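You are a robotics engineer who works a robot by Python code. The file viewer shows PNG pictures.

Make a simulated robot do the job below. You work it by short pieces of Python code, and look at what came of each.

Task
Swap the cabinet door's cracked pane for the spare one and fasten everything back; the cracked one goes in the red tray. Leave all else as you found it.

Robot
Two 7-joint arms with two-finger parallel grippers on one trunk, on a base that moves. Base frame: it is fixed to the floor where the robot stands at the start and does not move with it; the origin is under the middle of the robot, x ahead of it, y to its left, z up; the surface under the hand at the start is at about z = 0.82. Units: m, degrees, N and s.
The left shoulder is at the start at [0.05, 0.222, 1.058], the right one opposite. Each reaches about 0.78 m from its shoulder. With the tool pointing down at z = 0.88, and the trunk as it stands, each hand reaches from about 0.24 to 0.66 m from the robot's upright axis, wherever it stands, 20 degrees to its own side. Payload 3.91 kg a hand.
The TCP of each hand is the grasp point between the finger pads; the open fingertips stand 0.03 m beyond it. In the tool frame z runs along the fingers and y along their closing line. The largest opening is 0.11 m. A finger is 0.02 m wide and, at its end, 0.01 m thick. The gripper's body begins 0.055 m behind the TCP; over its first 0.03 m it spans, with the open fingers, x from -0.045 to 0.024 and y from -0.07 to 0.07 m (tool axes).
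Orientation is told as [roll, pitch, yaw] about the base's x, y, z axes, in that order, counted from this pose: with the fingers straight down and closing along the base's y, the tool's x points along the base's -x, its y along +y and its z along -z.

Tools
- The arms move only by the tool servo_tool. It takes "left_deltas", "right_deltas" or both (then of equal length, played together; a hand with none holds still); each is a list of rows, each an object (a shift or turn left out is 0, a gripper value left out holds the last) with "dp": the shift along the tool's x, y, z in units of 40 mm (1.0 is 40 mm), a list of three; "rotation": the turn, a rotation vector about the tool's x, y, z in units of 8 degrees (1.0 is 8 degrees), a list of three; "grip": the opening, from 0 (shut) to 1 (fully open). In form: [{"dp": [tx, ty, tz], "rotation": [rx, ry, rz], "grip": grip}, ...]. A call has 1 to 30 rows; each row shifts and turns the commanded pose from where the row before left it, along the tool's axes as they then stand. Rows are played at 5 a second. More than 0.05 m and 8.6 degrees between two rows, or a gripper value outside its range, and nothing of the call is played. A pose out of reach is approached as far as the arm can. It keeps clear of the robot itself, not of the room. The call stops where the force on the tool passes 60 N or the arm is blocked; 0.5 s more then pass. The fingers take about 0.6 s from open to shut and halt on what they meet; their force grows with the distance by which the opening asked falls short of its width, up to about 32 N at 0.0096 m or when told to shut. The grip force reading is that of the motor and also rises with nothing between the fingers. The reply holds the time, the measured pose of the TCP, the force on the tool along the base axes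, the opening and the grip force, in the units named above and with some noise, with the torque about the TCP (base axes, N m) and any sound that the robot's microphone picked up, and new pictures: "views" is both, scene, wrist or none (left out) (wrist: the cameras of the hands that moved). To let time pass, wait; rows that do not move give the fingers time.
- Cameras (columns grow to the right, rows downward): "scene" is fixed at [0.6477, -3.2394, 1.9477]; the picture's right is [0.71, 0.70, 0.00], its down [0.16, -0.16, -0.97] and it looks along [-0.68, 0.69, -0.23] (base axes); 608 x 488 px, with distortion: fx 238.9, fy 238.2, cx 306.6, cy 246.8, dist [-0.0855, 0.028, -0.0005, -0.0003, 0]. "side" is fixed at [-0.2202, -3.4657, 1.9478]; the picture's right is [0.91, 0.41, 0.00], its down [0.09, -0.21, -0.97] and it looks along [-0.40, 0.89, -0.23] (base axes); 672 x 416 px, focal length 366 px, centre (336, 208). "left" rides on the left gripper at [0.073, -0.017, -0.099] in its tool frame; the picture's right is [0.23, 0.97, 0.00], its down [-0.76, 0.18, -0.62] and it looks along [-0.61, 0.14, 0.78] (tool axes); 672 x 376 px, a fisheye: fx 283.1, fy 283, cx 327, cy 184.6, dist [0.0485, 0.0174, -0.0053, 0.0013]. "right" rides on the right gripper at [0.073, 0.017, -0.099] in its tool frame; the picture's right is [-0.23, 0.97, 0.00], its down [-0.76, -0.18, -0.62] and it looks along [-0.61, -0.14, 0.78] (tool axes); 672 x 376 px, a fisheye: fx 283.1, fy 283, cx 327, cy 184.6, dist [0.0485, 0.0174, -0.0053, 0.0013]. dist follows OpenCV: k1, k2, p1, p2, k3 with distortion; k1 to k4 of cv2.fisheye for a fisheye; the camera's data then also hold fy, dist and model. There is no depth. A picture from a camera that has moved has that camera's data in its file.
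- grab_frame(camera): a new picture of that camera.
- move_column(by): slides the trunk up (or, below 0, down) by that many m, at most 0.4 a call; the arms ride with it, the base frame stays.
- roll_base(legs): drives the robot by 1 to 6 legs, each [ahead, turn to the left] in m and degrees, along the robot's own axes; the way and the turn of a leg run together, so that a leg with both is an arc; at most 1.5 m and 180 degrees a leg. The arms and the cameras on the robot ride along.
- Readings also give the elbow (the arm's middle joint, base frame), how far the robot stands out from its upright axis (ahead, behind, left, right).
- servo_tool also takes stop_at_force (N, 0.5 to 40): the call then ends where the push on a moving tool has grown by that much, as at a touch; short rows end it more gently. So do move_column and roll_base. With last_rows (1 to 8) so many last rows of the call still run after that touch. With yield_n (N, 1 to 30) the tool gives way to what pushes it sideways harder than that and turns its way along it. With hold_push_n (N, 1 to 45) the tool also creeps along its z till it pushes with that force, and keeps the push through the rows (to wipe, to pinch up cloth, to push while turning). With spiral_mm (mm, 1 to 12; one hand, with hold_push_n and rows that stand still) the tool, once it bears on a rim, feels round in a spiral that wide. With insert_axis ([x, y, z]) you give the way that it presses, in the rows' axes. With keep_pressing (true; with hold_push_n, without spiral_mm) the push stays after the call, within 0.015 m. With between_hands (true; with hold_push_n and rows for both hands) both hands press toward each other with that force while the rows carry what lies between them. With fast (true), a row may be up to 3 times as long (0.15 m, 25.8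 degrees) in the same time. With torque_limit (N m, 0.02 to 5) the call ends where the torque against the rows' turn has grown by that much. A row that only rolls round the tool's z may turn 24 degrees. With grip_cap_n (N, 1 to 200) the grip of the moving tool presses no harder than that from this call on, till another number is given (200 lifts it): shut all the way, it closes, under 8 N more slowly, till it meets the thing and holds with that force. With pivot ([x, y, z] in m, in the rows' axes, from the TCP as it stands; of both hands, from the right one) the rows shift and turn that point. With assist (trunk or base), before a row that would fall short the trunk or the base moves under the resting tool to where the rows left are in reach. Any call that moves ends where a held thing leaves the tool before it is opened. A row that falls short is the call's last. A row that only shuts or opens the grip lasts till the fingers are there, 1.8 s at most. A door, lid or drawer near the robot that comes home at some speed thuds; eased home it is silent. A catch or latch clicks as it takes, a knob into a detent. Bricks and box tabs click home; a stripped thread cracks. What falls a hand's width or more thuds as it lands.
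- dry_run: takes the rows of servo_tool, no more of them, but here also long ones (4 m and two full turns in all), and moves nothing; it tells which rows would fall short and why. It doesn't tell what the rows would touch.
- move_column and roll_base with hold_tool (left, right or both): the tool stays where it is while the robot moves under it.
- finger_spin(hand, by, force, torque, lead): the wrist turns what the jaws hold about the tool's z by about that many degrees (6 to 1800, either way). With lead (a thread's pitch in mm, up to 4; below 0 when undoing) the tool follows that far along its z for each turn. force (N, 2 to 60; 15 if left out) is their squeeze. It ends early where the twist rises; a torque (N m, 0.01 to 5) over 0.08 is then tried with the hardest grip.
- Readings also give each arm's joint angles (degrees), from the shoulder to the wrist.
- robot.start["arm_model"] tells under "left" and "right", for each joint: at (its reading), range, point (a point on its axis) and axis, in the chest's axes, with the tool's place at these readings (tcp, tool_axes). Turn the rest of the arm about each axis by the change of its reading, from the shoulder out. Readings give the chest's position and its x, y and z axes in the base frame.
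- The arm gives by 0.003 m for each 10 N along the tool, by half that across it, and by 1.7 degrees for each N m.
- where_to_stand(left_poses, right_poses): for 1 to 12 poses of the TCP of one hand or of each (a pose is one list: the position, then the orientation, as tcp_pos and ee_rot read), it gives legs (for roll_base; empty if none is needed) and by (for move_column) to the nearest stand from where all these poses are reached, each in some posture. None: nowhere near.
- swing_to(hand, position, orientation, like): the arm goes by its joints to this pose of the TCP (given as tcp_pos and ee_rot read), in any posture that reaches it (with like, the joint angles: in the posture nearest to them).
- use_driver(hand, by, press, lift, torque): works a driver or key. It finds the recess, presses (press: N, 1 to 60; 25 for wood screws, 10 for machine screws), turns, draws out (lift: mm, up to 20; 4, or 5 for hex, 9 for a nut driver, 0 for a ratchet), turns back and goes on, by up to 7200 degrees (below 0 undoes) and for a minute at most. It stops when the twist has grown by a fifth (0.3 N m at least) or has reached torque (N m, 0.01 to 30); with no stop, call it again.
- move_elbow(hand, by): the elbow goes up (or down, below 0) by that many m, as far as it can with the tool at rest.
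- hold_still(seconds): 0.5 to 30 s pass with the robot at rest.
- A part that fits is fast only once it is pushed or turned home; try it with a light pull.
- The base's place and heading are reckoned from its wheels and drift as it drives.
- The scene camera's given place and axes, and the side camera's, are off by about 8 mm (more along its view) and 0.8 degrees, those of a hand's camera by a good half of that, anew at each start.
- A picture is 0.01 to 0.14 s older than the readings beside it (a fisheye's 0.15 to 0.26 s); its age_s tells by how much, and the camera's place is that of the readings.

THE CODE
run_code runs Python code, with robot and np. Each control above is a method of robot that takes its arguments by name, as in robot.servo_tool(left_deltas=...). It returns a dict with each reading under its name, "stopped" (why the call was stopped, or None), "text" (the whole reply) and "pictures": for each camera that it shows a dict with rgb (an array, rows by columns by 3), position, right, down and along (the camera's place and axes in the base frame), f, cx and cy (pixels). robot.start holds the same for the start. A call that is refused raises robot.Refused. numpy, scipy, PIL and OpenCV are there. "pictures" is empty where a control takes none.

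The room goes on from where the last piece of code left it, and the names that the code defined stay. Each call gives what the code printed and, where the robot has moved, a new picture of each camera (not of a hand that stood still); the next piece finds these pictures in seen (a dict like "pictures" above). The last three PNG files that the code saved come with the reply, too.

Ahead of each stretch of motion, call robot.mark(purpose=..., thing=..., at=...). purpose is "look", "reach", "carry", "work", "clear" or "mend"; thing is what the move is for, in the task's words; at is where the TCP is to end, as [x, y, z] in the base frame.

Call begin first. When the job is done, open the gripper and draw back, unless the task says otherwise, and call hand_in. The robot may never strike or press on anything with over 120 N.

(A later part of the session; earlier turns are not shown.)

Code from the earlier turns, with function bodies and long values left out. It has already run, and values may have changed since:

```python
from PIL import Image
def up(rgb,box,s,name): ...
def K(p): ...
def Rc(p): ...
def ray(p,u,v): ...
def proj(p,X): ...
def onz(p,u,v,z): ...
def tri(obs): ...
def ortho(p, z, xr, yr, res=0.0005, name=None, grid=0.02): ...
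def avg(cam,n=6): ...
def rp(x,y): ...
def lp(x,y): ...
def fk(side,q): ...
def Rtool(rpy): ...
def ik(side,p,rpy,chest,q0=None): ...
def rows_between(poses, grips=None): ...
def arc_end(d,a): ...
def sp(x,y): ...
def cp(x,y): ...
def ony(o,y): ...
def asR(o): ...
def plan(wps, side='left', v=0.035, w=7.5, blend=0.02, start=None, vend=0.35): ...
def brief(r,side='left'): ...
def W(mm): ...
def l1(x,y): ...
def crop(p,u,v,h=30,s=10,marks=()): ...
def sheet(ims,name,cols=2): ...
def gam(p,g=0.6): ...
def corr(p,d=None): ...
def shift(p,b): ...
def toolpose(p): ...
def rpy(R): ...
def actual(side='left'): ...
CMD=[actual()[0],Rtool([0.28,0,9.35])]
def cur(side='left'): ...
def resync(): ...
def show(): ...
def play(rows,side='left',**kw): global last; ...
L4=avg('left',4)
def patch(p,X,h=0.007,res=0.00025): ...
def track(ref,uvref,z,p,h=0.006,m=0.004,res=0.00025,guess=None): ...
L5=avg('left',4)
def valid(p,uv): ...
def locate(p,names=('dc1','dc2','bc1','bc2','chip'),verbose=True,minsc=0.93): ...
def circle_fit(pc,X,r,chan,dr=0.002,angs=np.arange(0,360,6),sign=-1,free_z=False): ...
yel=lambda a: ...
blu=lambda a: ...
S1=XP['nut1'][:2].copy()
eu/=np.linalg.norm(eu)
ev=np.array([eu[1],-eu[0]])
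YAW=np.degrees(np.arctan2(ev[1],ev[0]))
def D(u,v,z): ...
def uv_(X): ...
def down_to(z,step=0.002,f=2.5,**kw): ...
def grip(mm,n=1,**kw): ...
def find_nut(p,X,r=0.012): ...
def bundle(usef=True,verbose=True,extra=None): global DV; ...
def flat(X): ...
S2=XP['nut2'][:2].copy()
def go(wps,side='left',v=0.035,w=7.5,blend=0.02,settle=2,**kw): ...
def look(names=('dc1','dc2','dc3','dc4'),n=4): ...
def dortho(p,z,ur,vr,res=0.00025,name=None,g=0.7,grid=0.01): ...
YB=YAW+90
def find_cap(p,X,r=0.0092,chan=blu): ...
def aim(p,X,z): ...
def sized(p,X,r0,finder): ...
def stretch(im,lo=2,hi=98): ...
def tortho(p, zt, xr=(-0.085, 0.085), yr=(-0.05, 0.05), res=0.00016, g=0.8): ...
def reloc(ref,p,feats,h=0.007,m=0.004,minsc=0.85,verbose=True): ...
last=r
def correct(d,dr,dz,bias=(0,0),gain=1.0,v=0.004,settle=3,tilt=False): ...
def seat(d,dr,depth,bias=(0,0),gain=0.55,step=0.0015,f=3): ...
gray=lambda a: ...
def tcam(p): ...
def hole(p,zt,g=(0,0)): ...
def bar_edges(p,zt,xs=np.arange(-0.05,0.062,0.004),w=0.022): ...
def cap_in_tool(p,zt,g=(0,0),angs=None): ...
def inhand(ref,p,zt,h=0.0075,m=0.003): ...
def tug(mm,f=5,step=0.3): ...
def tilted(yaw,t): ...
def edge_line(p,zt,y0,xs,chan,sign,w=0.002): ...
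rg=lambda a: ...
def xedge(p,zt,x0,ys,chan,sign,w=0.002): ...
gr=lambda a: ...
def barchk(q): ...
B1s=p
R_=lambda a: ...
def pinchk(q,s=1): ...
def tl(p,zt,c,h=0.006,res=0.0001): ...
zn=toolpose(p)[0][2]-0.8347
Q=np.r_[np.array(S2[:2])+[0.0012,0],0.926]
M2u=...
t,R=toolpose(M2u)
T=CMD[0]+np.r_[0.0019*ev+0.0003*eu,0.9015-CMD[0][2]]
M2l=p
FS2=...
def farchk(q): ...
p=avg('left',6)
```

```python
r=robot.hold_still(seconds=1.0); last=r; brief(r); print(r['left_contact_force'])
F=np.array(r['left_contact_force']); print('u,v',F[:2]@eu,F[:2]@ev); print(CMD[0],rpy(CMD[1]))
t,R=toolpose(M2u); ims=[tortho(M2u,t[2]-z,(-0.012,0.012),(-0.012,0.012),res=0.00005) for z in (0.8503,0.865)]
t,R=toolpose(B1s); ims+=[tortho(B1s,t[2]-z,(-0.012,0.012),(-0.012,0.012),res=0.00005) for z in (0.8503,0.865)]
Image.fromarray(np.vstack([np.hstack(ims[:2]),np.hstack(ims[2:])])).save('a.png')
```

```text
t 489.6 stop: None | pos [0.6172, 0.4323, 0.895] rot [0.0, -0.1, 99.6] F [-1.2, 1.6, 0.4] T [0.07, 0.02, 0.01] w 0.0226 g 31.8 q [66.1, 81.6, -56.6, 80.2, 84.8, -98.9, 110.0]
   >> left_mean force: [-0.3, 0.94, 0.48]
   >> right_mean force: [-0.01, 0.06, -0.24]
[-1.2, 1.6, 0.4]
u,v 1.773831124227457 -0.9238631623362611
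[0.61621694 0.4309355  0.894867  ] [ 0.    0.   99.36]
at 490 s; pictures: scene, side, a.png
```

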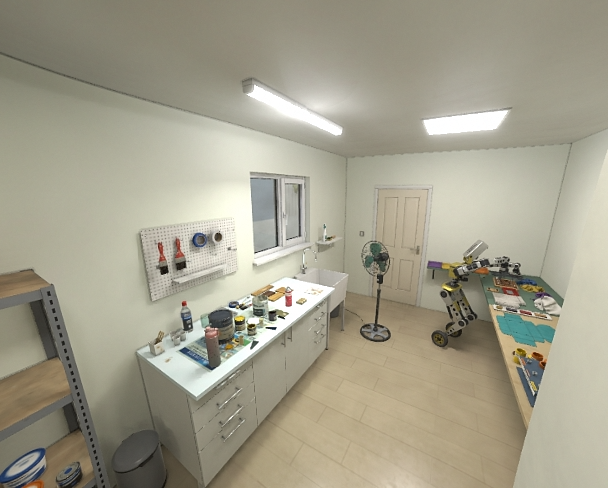

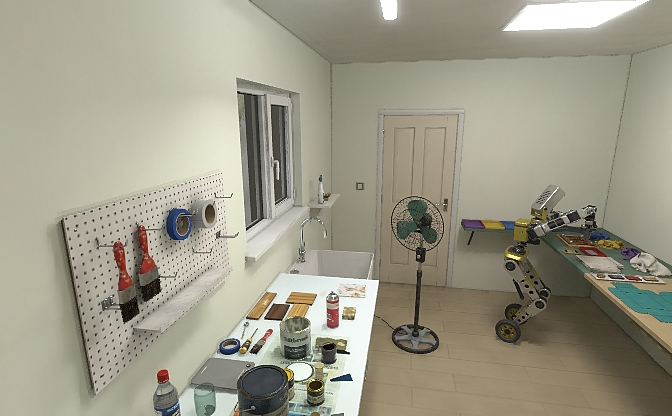

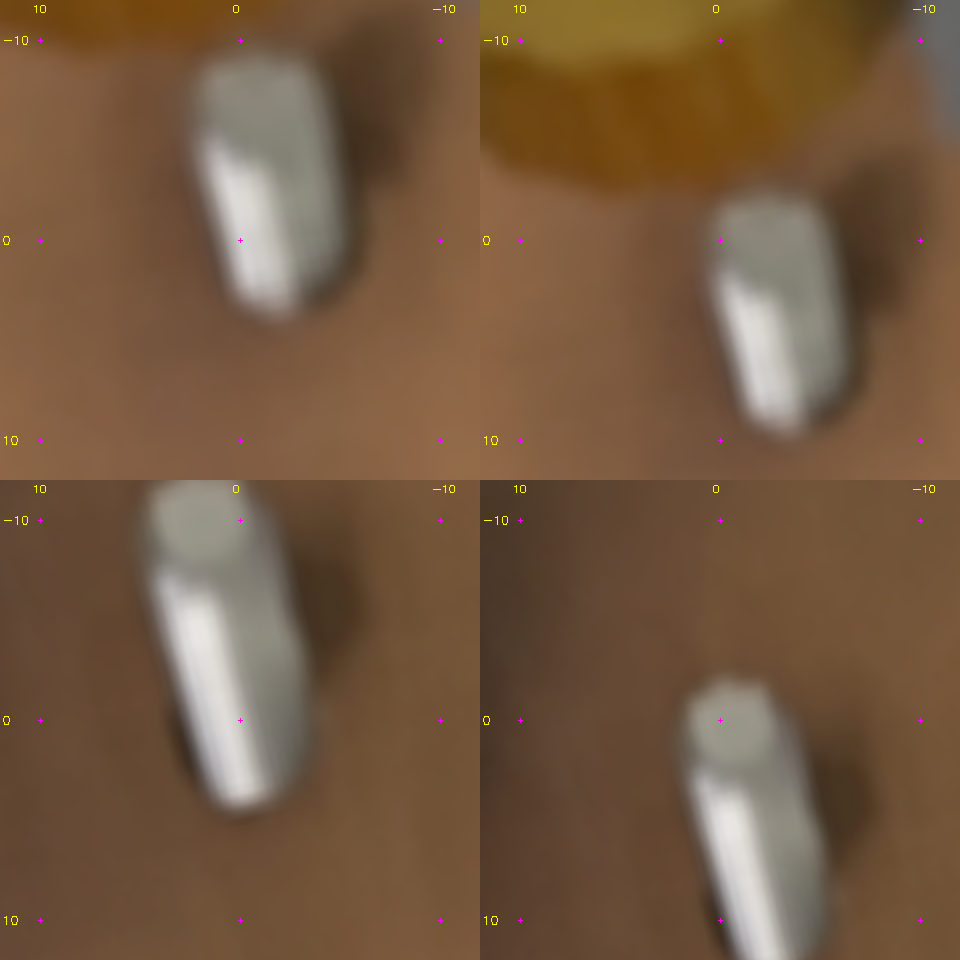

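```python
r=seat(np.r_[-0.0006*eu+0.0001*ev,0],np.zeros(3),0.0095,step=0.0012,f=4,gain=1.0)
p=avg('left',6); M2s=p; reloc(M2l,p,FS2); farchk(p); print(hole(p,zn),find_nut(tcam(p),np.array([0,0,zn])),toolpose(p)[0])
Image.fromarray(p['rgb']).resize((1344,752),Image.BICUBIC).save('a.png')
```

```text
t 490.9 stop: stopped in row 4 (left hand): the force on the tool changed by as much as was asked; the commanded pose now lies on the row's line, as far along as the tool got | pos [0.617, 0.4328, 0.8943] rot [0.0, 0.0, 99.5] F [-1.2, 0.3, -0.1] T [0.06, 0.06, -0.02] w 0.0226 g 32.2 q [65.9, 81.7, -56.6, 80.2, 84.9, -98.7, 109.8]
   >> left joints allow a turn about the tool's z of: [280.0, -60.0]
   >> stopped in row 4 (left hand): the force on the tool changed by as much as was asked; the commanded pose now lies on the row's line, as far along as the tool got
   actual [0.6154 0.4321 0.8953] [0.000e+00 4.000e-02 9.952e+01] cmd [0.6154 0.4321 0.8953] [0.000e+00 4.000e-02 9.952e+01]
   tip minus ref: du 1.08 dv 0.09 dz -6.10 mm, rot [ 0.02  0.17 -0.02] res [0.1 0.2 0.1 0.3 0.1 0.3 0.2 0.2 0.2 0.3 0.7] [((0, 0), 0.99), ((0, 0), 0.95), ((-38, 129), 1.0), ((-38, 35), 1.0), ((38, 35), 0.99), ((-26, 141), 1.0), ((-51, 141), 1.0), ((-30, 235), 1.0), ((40, 260), 1.0), ((90, 250), 0.97), ((-40, 280), 1.0)]
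door far edge (np.float64(-38.2), np.float64(0.16), np.float64(0.036)) bead (np.float64(26.51), np.float64(0.38)) (np.float64(52.9), np.float64(0.39))
(array([ 0.00112506, -0.00013707,  0.00321038]), np.float64(4.653489246073811e-05)) (array([ 1.10104604e-03, -9.33668454e-05,  1.80216230e-02]), np.float64(0.011916414670574997), np.float64(0.00017410271111675032)) [0.61541511 0.43210971 0.89534549]
at 491 s; pictures: scene, side, a.png
```

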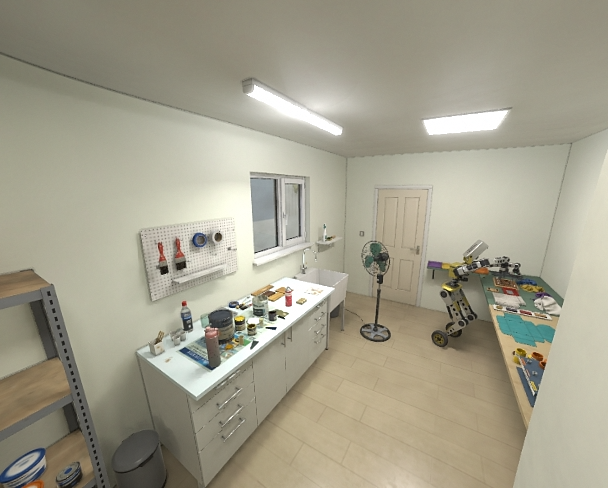

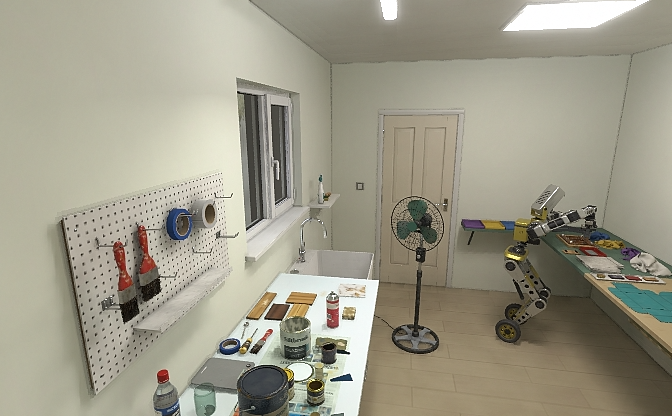

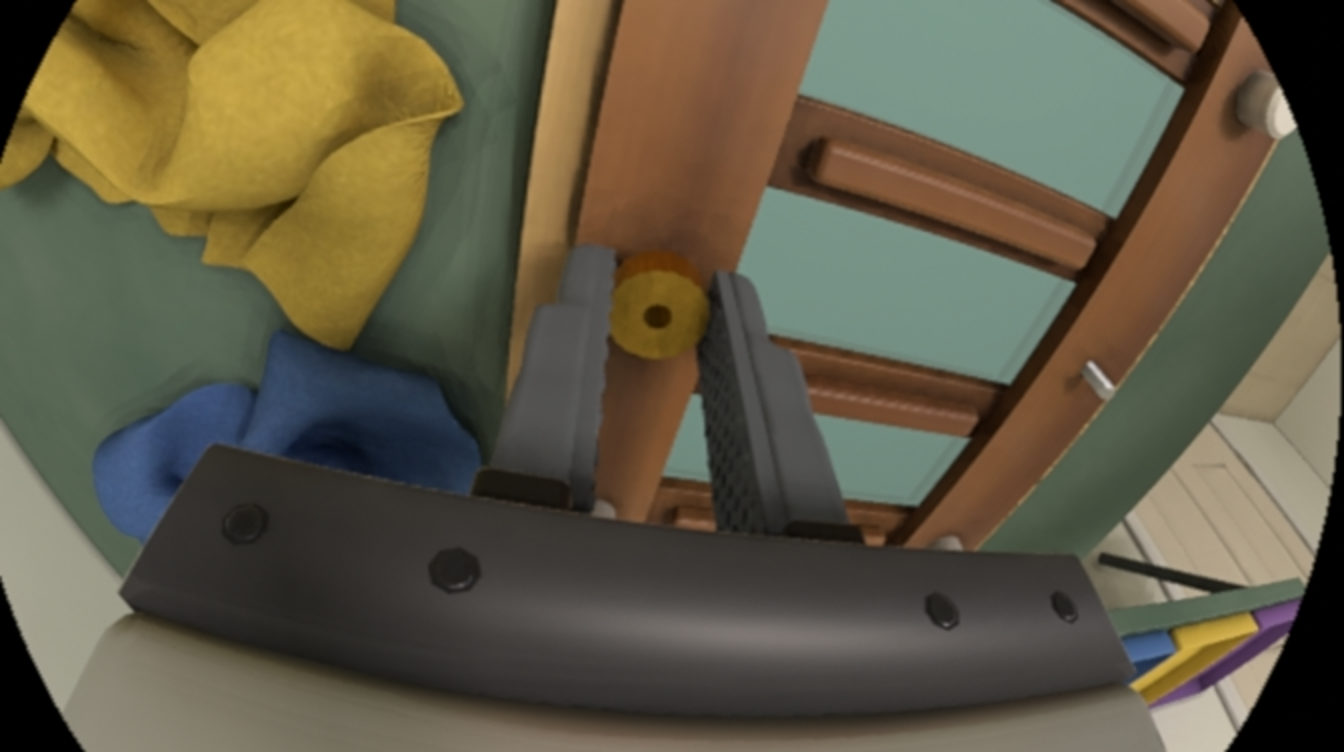

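```python
r=robot.hold_still(seconds=1.5); last=r; brief(r)
print(CMD[0],rpy(CMD[1]))
for n in ('L5','L6','L7','L8','L9','L10'):
    q=globals()[n]; t,R=toolpose(q); print(n,t.round(4),rpy(R))
    try: print('   ',hole(q,0.018),find_nut(tcam(q),np.array([0,0,0.018])))
    except Exception as e: print(e)
Image.fromarray(np.vstack([np.hstack([tortho(globals()[n],0.018,(-0.025,0.025),(-0.025,0.025),res=0.000125) for n in row]) for row in (('L4','L5','L6'),('L7','L9','M2s'))])).save('a.png')
```

```text
t 492.4 stop: None | pos [0.617, 0.4328, 0.8944] rot [0.0, 0.0, 99.6] F [-1.0, 1.7, -0.7] T [0.01, 0.05, -0.01] w 0.0226 g 32.2 q [65.9, 81.7, -56.6, 80.2, 84.9, -98.7, 109.9]
   >> left_mean force: [-0.85, 1.3, -1.09]
   >> right_mean force: [0.18, 0.31, -0.11]
[0.61602071 0.43151126 0.89482274] [ 0.    0.   99.36]
L5 [0.4521 0.4041 0.8824] [-0.25  0.33  9.26]
    (array([ 0.00089802, -0.00013344,  0.00323931]), np.float64(4.3231360507876284e-05)) (array([ 0.00104419, -0.0001895 ,  0.018     ]), np.float64(0.012035309002495128), np.float64(0.00011091818197694892))
L6 [0.4514 0.4042 0.8861] [1.2000e-01 1.5000e-01 1.5953e+02]
    (array([ 0.00099815, -0.0001707 ,  0.00317742]), np.float64(5.2059114178903444e-05)) (array([ 0.00122749, -0.00024962,  0.018     ]), np.float64(0.011895096785818), np.float64(0.0001442827645456177))
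L7 [0.4505 0.4041 0.8905] [  0.26   0.29 159.67]
    (array([ 0.00033906, -0.00019915,  0.00323211]), np.float64(3.938425288760772e-05)) (array([2.75545074e-04, 3.22880081e-05, 1.80000000e-02]), np.float64(0.012016431415733992), np.float64(0.0003737951799491499))
L8 [0.2911 0.5391 0.8612] [ 0.16  0.1  89.95]
    (array([ 0.00027439, -0.00018765,  0.00318001]), np.float64(3.8496353725324915e-05)) (array([ 3.38553934e-04, -6.26270231e-05,  1.80000000e-02]), np.float64(0.011855666071784045), np.float64(0.0001286365643005053))
L9 [0.6169 0.4316 0.8962] [0.18 0.13 9.58]
    (array([0.00322352, 0.00122002, 0.00337815]), np.float64(0.0003064102187375502)) (array([0.0016996 , 0.00325001, 0.018     ]), np.float64(0.012668486290886002), np.float64(0.0005394752060704257))
L10 [0.6168 0.4316 0.8963] [0.17 0.09 9.69]
    (array([-0.00058097, -0.00153325,  0.00329891]), np.float64(0.0006116664759977539)) (array([0.00364349, 0.00059427, 0.018     ]), np.float64(0.01176414520310411), np.float64(0.0009533201457886352))
at 492 s; pictures: scene, side, a.png
```

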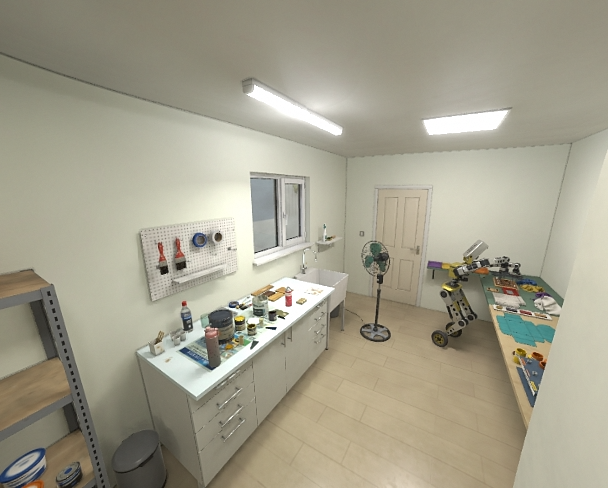

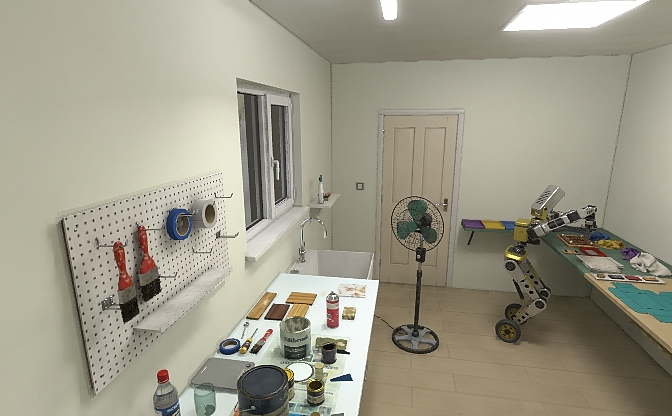

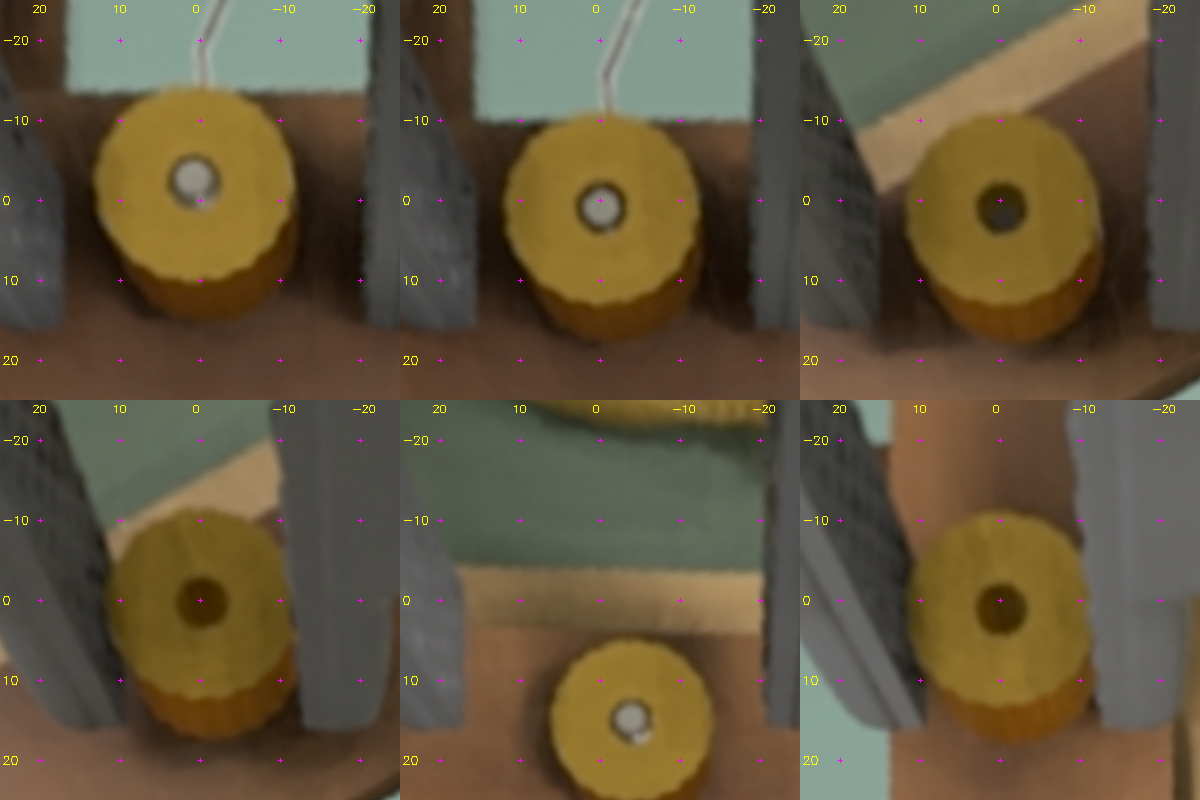

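```python
r=seat(np.r_[-0.00045*eu+0.0002*ev,0],np.zeros(3),0.0095,step=0.0012,f=7,gain=1.0)
r=robot.hold_still(seconds=0.6); last=r; brief(r)
p=avg('left',6); M2s=p; reloc(M2l,p,FS2); farchk(p); print(hole(p,zn),find_nut(tcam(p),np.array([0,0,zn])),toolpose(p)[0])
Image.fromarray(tortho(p,0.018,(-0.025,0.025),(-0.025,0.025),res=0.0000625)).save('a.png')
```

```text
t 494.5 stop: None | pos [0.6171, 0.4325, 0.8851] rot [0.0, 0.0, 99.5] F [0.6, 0.6, 2.0] T [-0.02, 0.05, 0.0] w 0.0226 g 31.8 q [64.6, 82.0, -57.0, 80.4, 85.3, -96.9, 109.8]
   >> left joints allow a turn about the tool's z of: [280.0, -60.0]
   actual [0.6147 0.4319 0.886 ] [-1.500e-01  5.000e-02  9.961e+01] cmd [0.6158 0.4319 0.8846] [ 0.    0.   99.36]
t 495.1 stop: None | pos [0.6171, 0.4325, 0.8851] rot [0.0, 0.0, 99.5] F [0.8, 0.2, 2.3] T [0.0, 0.02, -0.03] w 0.0226 g 32.0 q [64.6, 82.0, -57.0, 80.3, 85.3, -97.0, 109.8]
   >> left_mean force: [-0.12, 0.78, 2.44]
   >> right_mean force: [-0.32, -0.2, -0.2]
   tip minus ref: du 1.44 dv -0.11 dz -15.24 mm, rot [-0.02  0.14 -0.01] res [0.2 0.5 0.5 0.2 0.6 0.4 0.4 0.3 0.2 1.5 2.3] [((0, 0), 0.99), ((0, 0), 0.9), ((-38, 129), 0.99), ((-38, 35), 1.0), ((38, 35), 0.97), ((-26, 141), 1.0), ((-51, 141), 0.99), ((-30, 235), 0.99), ((40, 260), 0.99), ((90, 250), 0.93), ((-40, 280), 0.99)]
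door far edge (np.float64(-38.51), np.float64(0.33), np.float64(0.041)) bead (np.float64(27.01), np.float64(0.2)) (np.float64(53.36), np.float64(0.28))
(array([ 0.00114525, -0.0001375 ,  0.00321823]), np.float64(4.321778753865377e-05)) (array([ 1.10850269e-03, -9.30649547e-05,  1.80216230e-02]), np.float64(0.01193927260802366), np.float64(0.00019108959091473487)) [0.61464725 0.43187425 0.88599765]
at 495 s; pictures: scene, left, side, a.png
```

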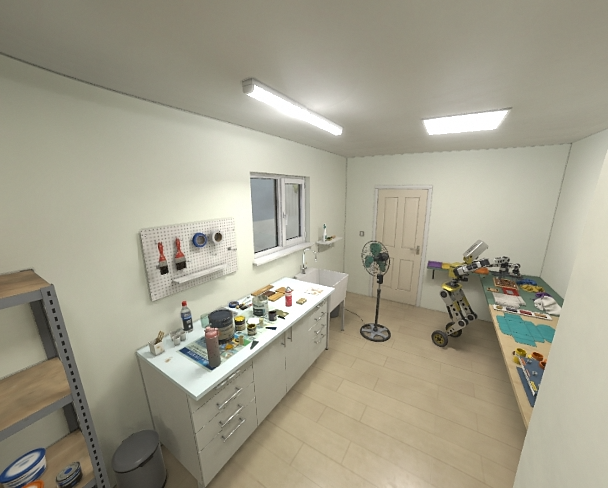

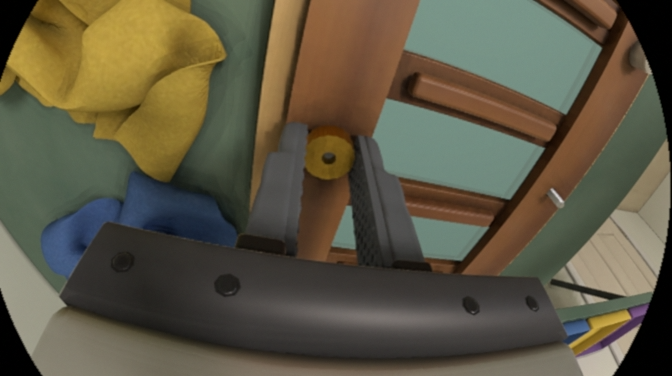

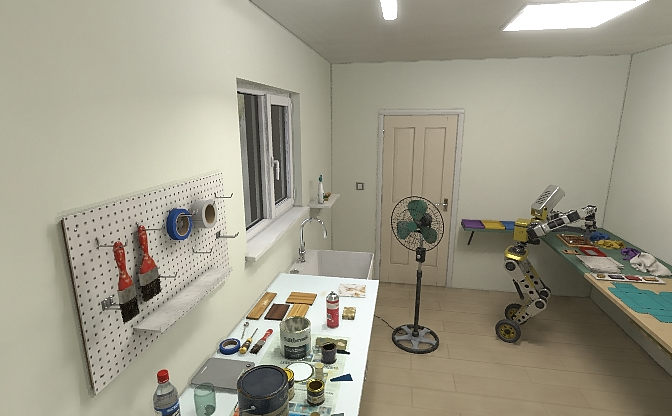

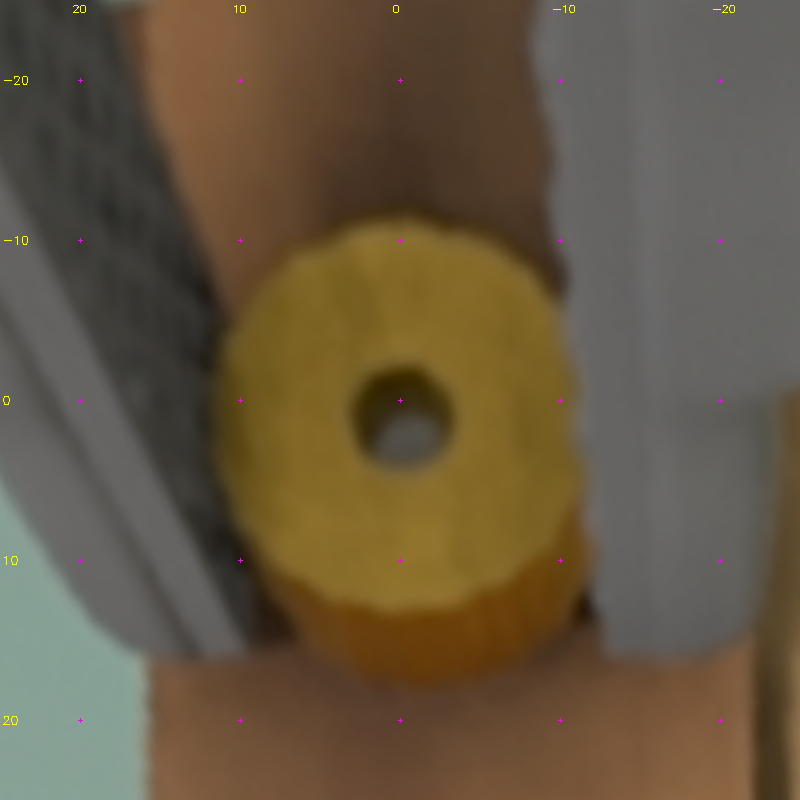

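```python
robot.mark(purpose='work',thing='thumb nut of the far bar',at=[float(CMD[0][0]),float(CMD[0][1]),0.882])
r=robot.finger_spin(hand='left',by=1800,force=20,torque=0.35,lead=1.0); last=r; brief(r)
p=avg('left',6); M2t=p; t,R=toolpose(p); print(t,rpy(R)); print(hole(p,0.018),find_nut(tcam(p),np.array([0,0,0.018])))
Image.fromarray(tortho(p,0.018,(-0.025,0.025),(-0.025,0.025),res=0.0000625)).save('a.png')
```

```text
t 560.8 stop: None | pos [0.6175, 0.4326, 0.8821] rot [0.2, -0.1, -161.1] F [0.0, 0.0, 0.0] T [-0.03, 0.03, -0.04] w 0.0363 g 0.0 q [39.7, 76.2, -24.1, 80.0, 76.7, -104.0, -152.3]
   >> left_mean force: [0.21, 0.21, -0.22]
   >> right_mean force: [-0.43, 0.02, -0.2]
   >> fingers rolled: 1340.0
   >> strokes: 8
[0.61497512 0.43251756 0.88254039] [   0.25   -0.28 -161.2 ]
(array([ 0.0006502 , -0.00015605,  0.00326568]), np.float64(3.2807052070802246e-05)) (array([ 0.00091666, -0.00022844,  0.018     ]), np.float64(0.012028517093533801), np.float64(8.817641934328376e-05))
at 561 s; pictures: scene, left, side, a.png
```

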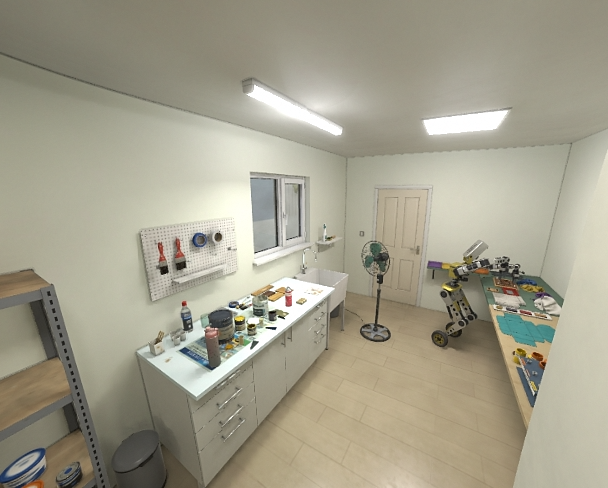

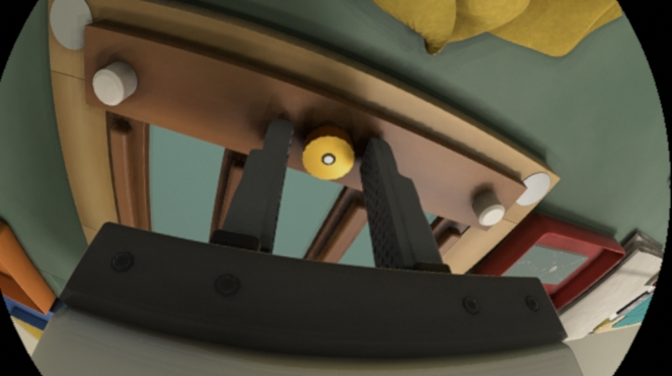

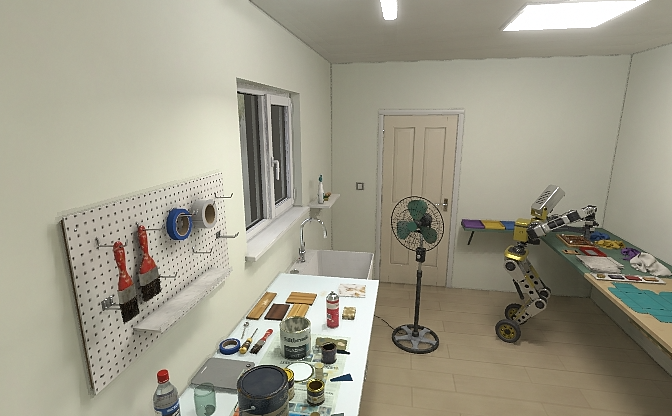

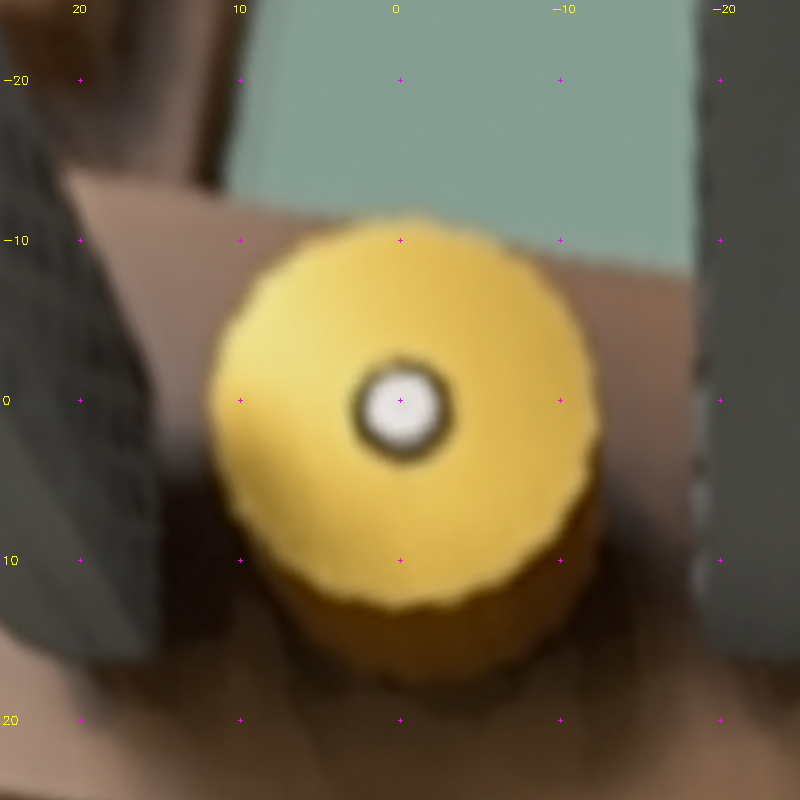

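```python
r=robot.finger_spin(hand='left',by=720,force=20,torque=0.35,lead=1.0); last=r; brief(r)
p=avg('left',6); M2t2=p; t,R=toolpose(p); print(t,rpy(R)); print(hole(p,0.018),find_nut(tcam(p),np.array([0,0,0.018])))
Image.fromarray(np.hstack([tortho(q,0.018,(-0.025,0.025),(-0.025,0.025),res=0.0000833) for q in (p,L4)])).save('a.png')
```

```text
t 593.0 stop: the twist at the wrist rose to the torque asked for | pos [0.6166, 0.4317, 0.8814] rot [-0.4, 0.0, -72.1] F [-0.9, -0.2, 0.3] T [-0.02, -0.02, -0.02] w 0.0366 g 0.1 q [36.1, 73.1, -16.7, 79.8, 72.5, -107.5, -64.2]
   >> left_mean force: [0.1, 0.19, -0.1]
   >> right_mean force: [-0.02, 0.09, 0.09]
   >> fingers rolled: 260.0
   >> strokes: 4
   >> stopped: the twist at the wrist rose to the torque asked for
[0.61426883 0.43163879 0.88313447] [-4.900e-01 -5.000e-02 -7.224e+01]
(array([ 0.00101713, -0.000212  ,  0.00327596]), np.float64(5.115118665462485e-05)) (array([ 0.0013398 , -0.00028358,  0.018     ]), np.float64(0.011996999676748289), np.float64(8.747784557293446e-05))
at 593 s; pictures: scene, left, side, a.png
```

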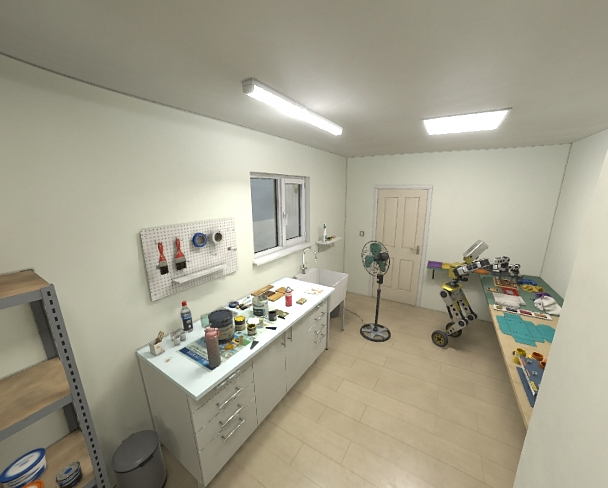

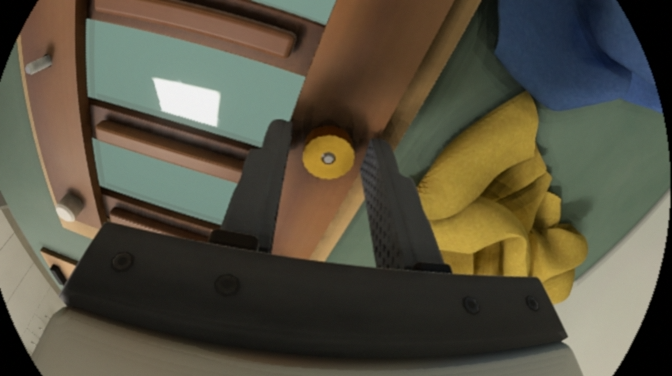

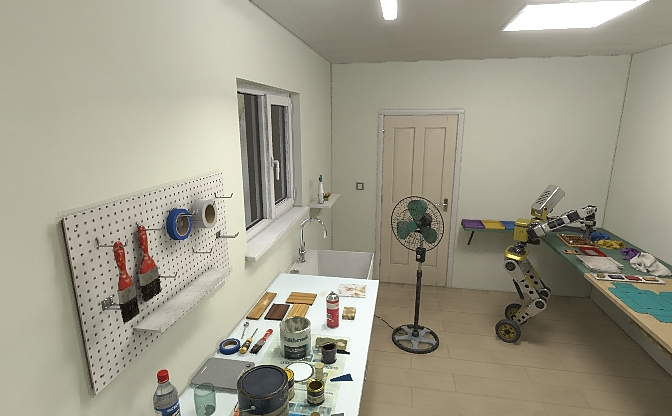

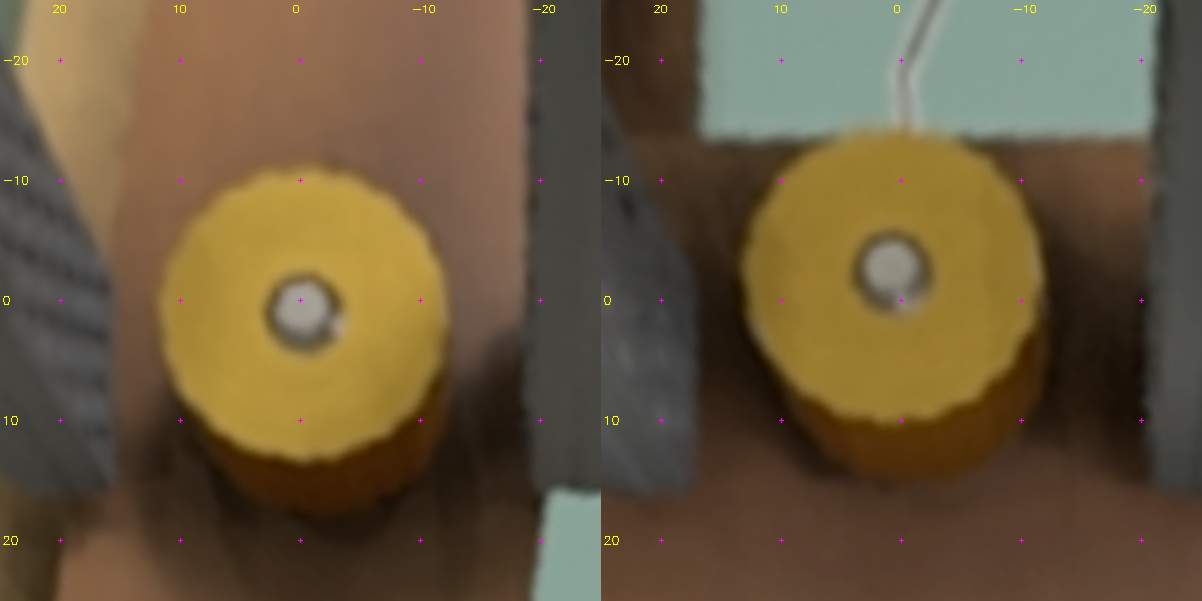

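```python
CMD[0]=np.array([0.6156,0.4317,0.8822]); CMD[1]=asR(-72.4)
T=np.r_[0.2893,0.5393,0.871]
for yw in (9.36,45):
    wps=[(np.r_[CMD[0][:2],0.912],-72.4,W(37),0.015),(np.r_[T[:2]+[0.03,-0.01],0.908],yw,W(39),0.035),(np.r_[T[:2],0.888],yw,W(39),0.02),(T,yw,W(39),0.012),(T-[0,0,0.018],yw,W(39),0.012)]
    rows=plan(wps,blend=0.012); print(len(rows))
    print(robot.dry_run(left_deltas=rows)['text'])
```

```text
19
every row is in reach
24
every row is in reach
at 593 s; pictures: scene, side
```

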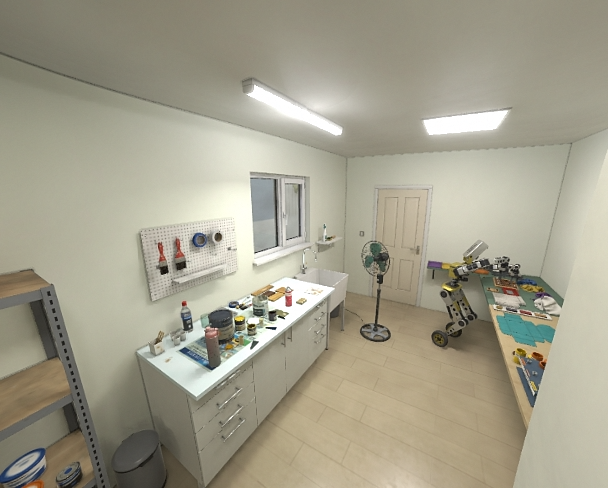

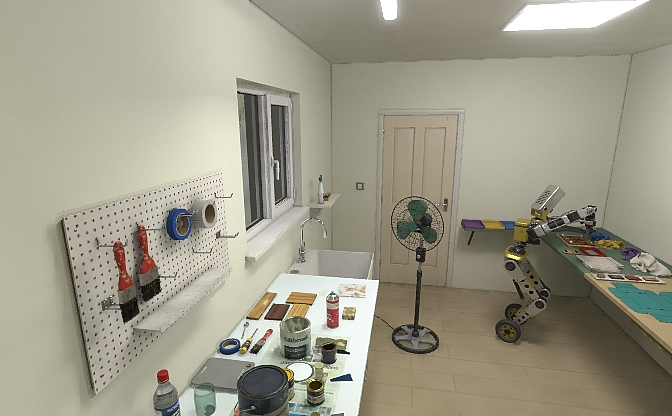

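```python
robot.mark(purpose='clear',thing='thumb nut of the far bar',at=[0.6156,0.4317,0.912])
robot.mark(purpose='reach',thing='thumb nut of the near bar',at=[0.2893,0.5393,0.853])
T=np.r_[0.2893,0.5393,0.872]
go([(np.r_[CMD[0][:2],0.912],-72.4,W(37),0.015),(np.r_[T[:2]+[0.03,-0.01],0.908],YAW,W(39),0.035),(np.r_[T[:2],0.888],YAW,W(39),0.02),(T,YAW,W(39),0.012)],blend=0.012,settle=3)
p=avg('left',6); M1h=p
zt=toolpose(p)[0][2]-0.8347
print(zt,find_nut(tcam(p),np.array([0,0,zt])),hole(p,zt))
Image.fromarray(p['rgb']).resize((1344,752),Image.BICUBIC).save('a.png')
```

```text
t 597.3 stop: None | pos [0.2908, 0.5403, 0.875] rot [-0.1, 0.6, 9.4] F [-0.2, 0.0, -0.2] T [-0.02, -0.02, -0.04] w 0.0382 g 0.1 q [54.3, 145.7, -88.3, 112.7, 111.7, -62.8, -15.4]
   >> left_mean force: [0.21, -0.19, -0.09]
   >> right_mean force: [-0.15, -0.32, 0.03]
   >> left joints allow a turn about the tool's z of: [160.0, -220.0]
   actual [0.2899 0.5396 0.8758] [-0.1   0.6   9.49] cmd [0.2893 0.5393 0.872 ] [0.   0.   9.36]
0.04110992215333387 (array([-0.00083066,  0.00045872,  0.04110992]), np.float64(0.012068956374795277), np.float64(8.479816250262992e-05)) (array([-0.00093633,  0.00039299,  0.00318816]), np.float64(4.326287369865083e-05))
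at 597 s; pictures: scene, left, side, a.png
```

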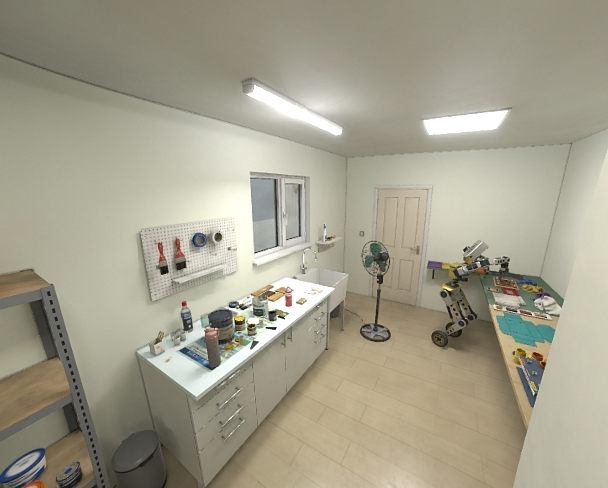

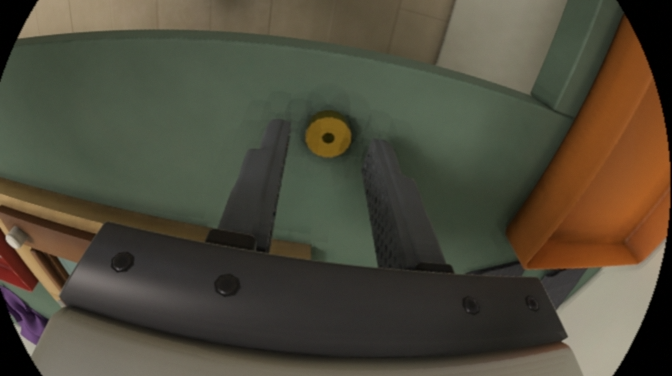

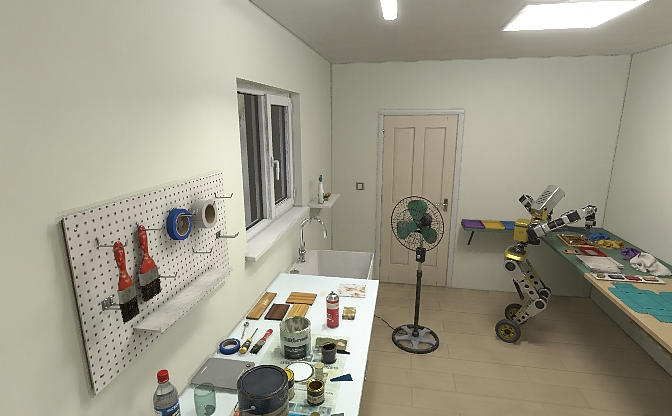

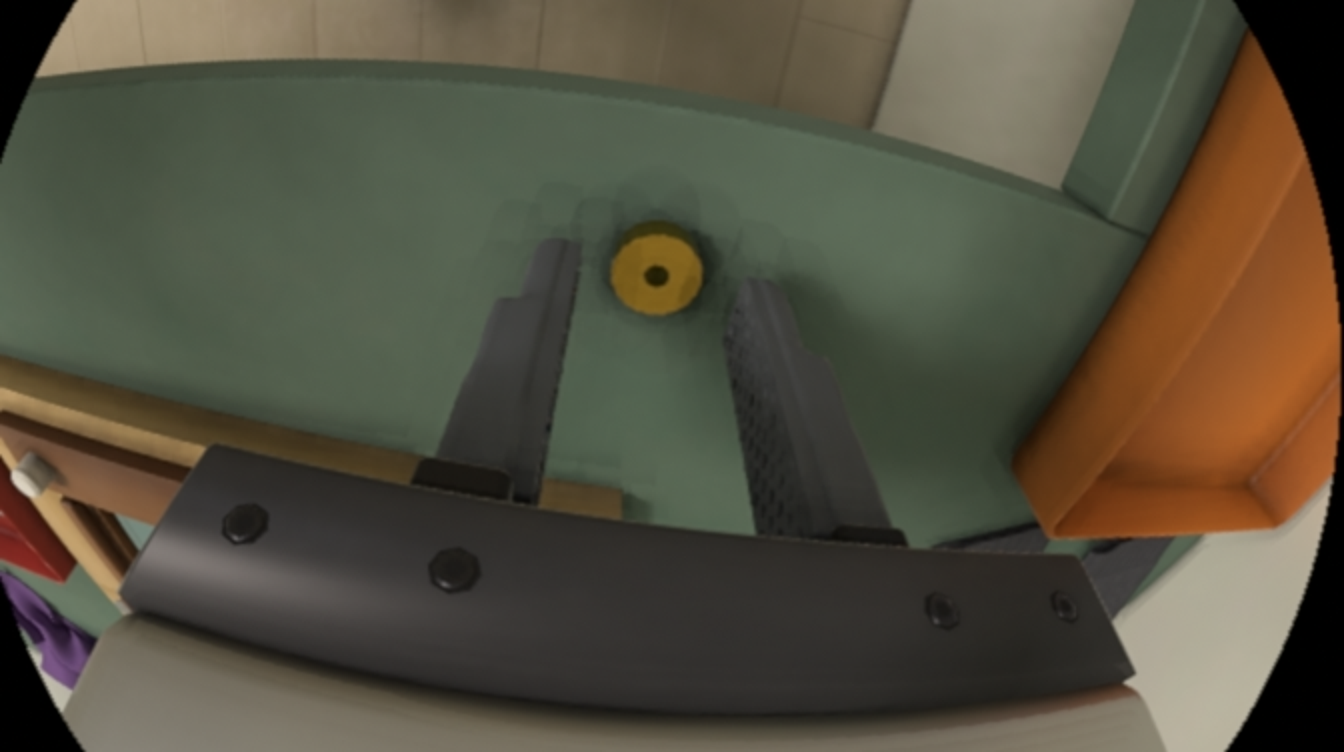

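```python
t,R=toolpose(M1h); Xn=t+R@np.array([-0.00087,0.00042,0.0411]); print(Xn)
CMD[0]=np.array([0.2899,0.5396,0.8754]); CMD[1]=asR([-0.12,0.55,9.3])
T=np.r_[Xn[:2]+0.0006*ev,0.853]
go([(T,YAW,W(35),0.008)],settle=0)
grip(0,1)
p=avg('left',6); M1g=p; zn1=toolpose(p)[0][2]-0.8347
print(zn1,find_nut(tcam(p),np.array([0,0,zn1])),hole(p,zn1),hole(p,0.018))
Q=np.r_[np.array(S1[:2])+0.0005*ev,0.902]
if 0.021<last['left_gripper_width']<0.025:
    robot.mark(purpose='carry',thing='thumb nut of the near bar',at=[float(Q[0]),float(Q[1]),0.886])
    go([(np.r_[CMD[0][:2],0.885],YAW,None,0.02),(np.r_[CMD[0][:2]+[0.035,-0.03],0.915],YAW,None,0.03),(np.r_[Q[:2],0.915],YAW,None,0.035),(Q,YAW,None,0.008)],blend=0.02,settle=3)
    p=avg('left',6); M1l=p
    FS1=[(-0.1702,-0.0377,0.8413),(0.1704,-0.0378,0.8413),(-0.1104,0.0002,0.8636,0.012),(0.1096,-0.0003,0.8633,0.012),(-0.17,0.0135,0.8413),(0.17,0.0135,0.8413),(-0.135,-0.0214,0.8503,0.005),(0.135,-0.0219,0.8503,0.005),(-0.1135,0.035,0.85,0.008),(0.1135,0.035,0.85,0.008)]
    reloc(L5,p,FS1); reloc(L4,p,FS1); print(hole(p,0.018))
    Image.fromarray(np.vstack([np.array(Image.fromarray(q['rgb']).resize((1344,752),Image.BICUBIC)) for q in (p,L5)])).save('a.png')
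```

```text
[0.2902735  0.54002516 0.83470352]
t 598.5 stop: None | pos [0.292, 0.54, 0.8523] rot [0.1, 0.2, 9.5] F [0.2, -0.1, -0.7] T [-0.01, 0.03, 0.0] w 0.0351 g 0.1 q [54.9, 143.5, -91.8, 112.7, 109.3, -59.0, -14.0]
   >> left joints allow a turn about the tool's z of: [160.0, -220.0]
   actual [0.2916 0.5404 0.8524] [0.13 0.17 9.52] cmd [0.2909 0.5401 0.853 ] [0.   0.   9.36]
t 599.5 stop: None | pos [0.2924, 0.5406, 0.8521] rot [0.1, 0.2, 9.5] F [-0.1, -0.4, 0.4] T [-0.01, 0.01, -0.02] w 0.0225 g 31.7 q [55.0, 143.7, -91.9, 113.0, 109.2, -58.9, -13.9]
   >> left_mean force: [0.16, 0.1, 0.01]
   >> right_mean force: [-0.06, 0.03, -0.21]
   >> left joints allow a turn about the tool's z of: [160.0, -220.0]
   actual [0.2899 0.5401 0.852 ] [0.14 0.16 9.45] cmd [0.2909 0.5401 0.853 ] [0.   0.   9.36]
0.017349359341936932 (array([ 0.0011941 , -0.00013906,  0.01734936]), np.float64(0.011898395239623197), np.float64(0.00016514899809462816)) (array([ 0.00112219, -0.00018484,  0.00322427]), np.float64(5.637630093030684e-05)) (array([ 7.07810460e-04, -7.23024180e-05,  3.24526151e-03]), np.float64(4.7135644813552395e-05))
t 602.4 stop: None | pos [0.4532, 0.4045, 0.901] rot [0.1, 0.1, 9.5] F [0.1, -0.4, 0.0] T [0.0, 0.01, -0.01] w 0.0225 g 31.7 q [33.5, 125.8, -50.0, 120.4, 111.4, -67.3, 24.2]
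   >> left_mean force: [-0.35, 0.33, -0.77]
   >> right_mean force: [0.03, -0.06, 0.1]
   >> left joints allow a turn about the tool's z of: [200.0, -170.0]
   actual [0.4527 0.4043 0.9021] [0.06 0.17 9.44] cmd [0.4523 0.4038 0.902 ] [0.   0.   9.36]
   tip minus ref: du -0.48 dv -1.96 dz 19.34 mm, rot [ 0.32 -0.11  0.19] res [0.1 0.2 0.3 0.3 0.2 0.2 0.3 0.4 1.3 1.2] [((-170, -38), 1.0), ((170, -38), 1.0), ((-110, 0), 0.99), ((110, 0), 0.96), ((-170, 14), 1.0), ((170, 14), 1.0), ((-135, -21), 1.0), ((135, -22), 1.0), ((-114, 35), 0.97), ((114, 35), 0.88)]
   tip minus ref: du 0.15 dv -0.50 dz 22.95 mm, rot [-0.18  0.15  0.08] res [0.1 0.2 0.3 0.4 0.3 0.2 0.1 0.5 1.1 1.7] [((-170, -38), 1.0), ((170, -38), 1.0), ((-110, 0), 0.99), ((110, 0), 0.97), ((-170, 14), 1.0), ((170, 14), 1.0), ((-135, -21), 0.99), ((135, -22), 0.99), ((-114, 35), 0.98), ((114, 35), 0.9)]
(array([ 6.87936941e-04, -3.95786540e-05,  3.24019307e-03]), np.float64(3.530333730840992e-05))
at 602 s; pictures: scene, left, side, a.png
```

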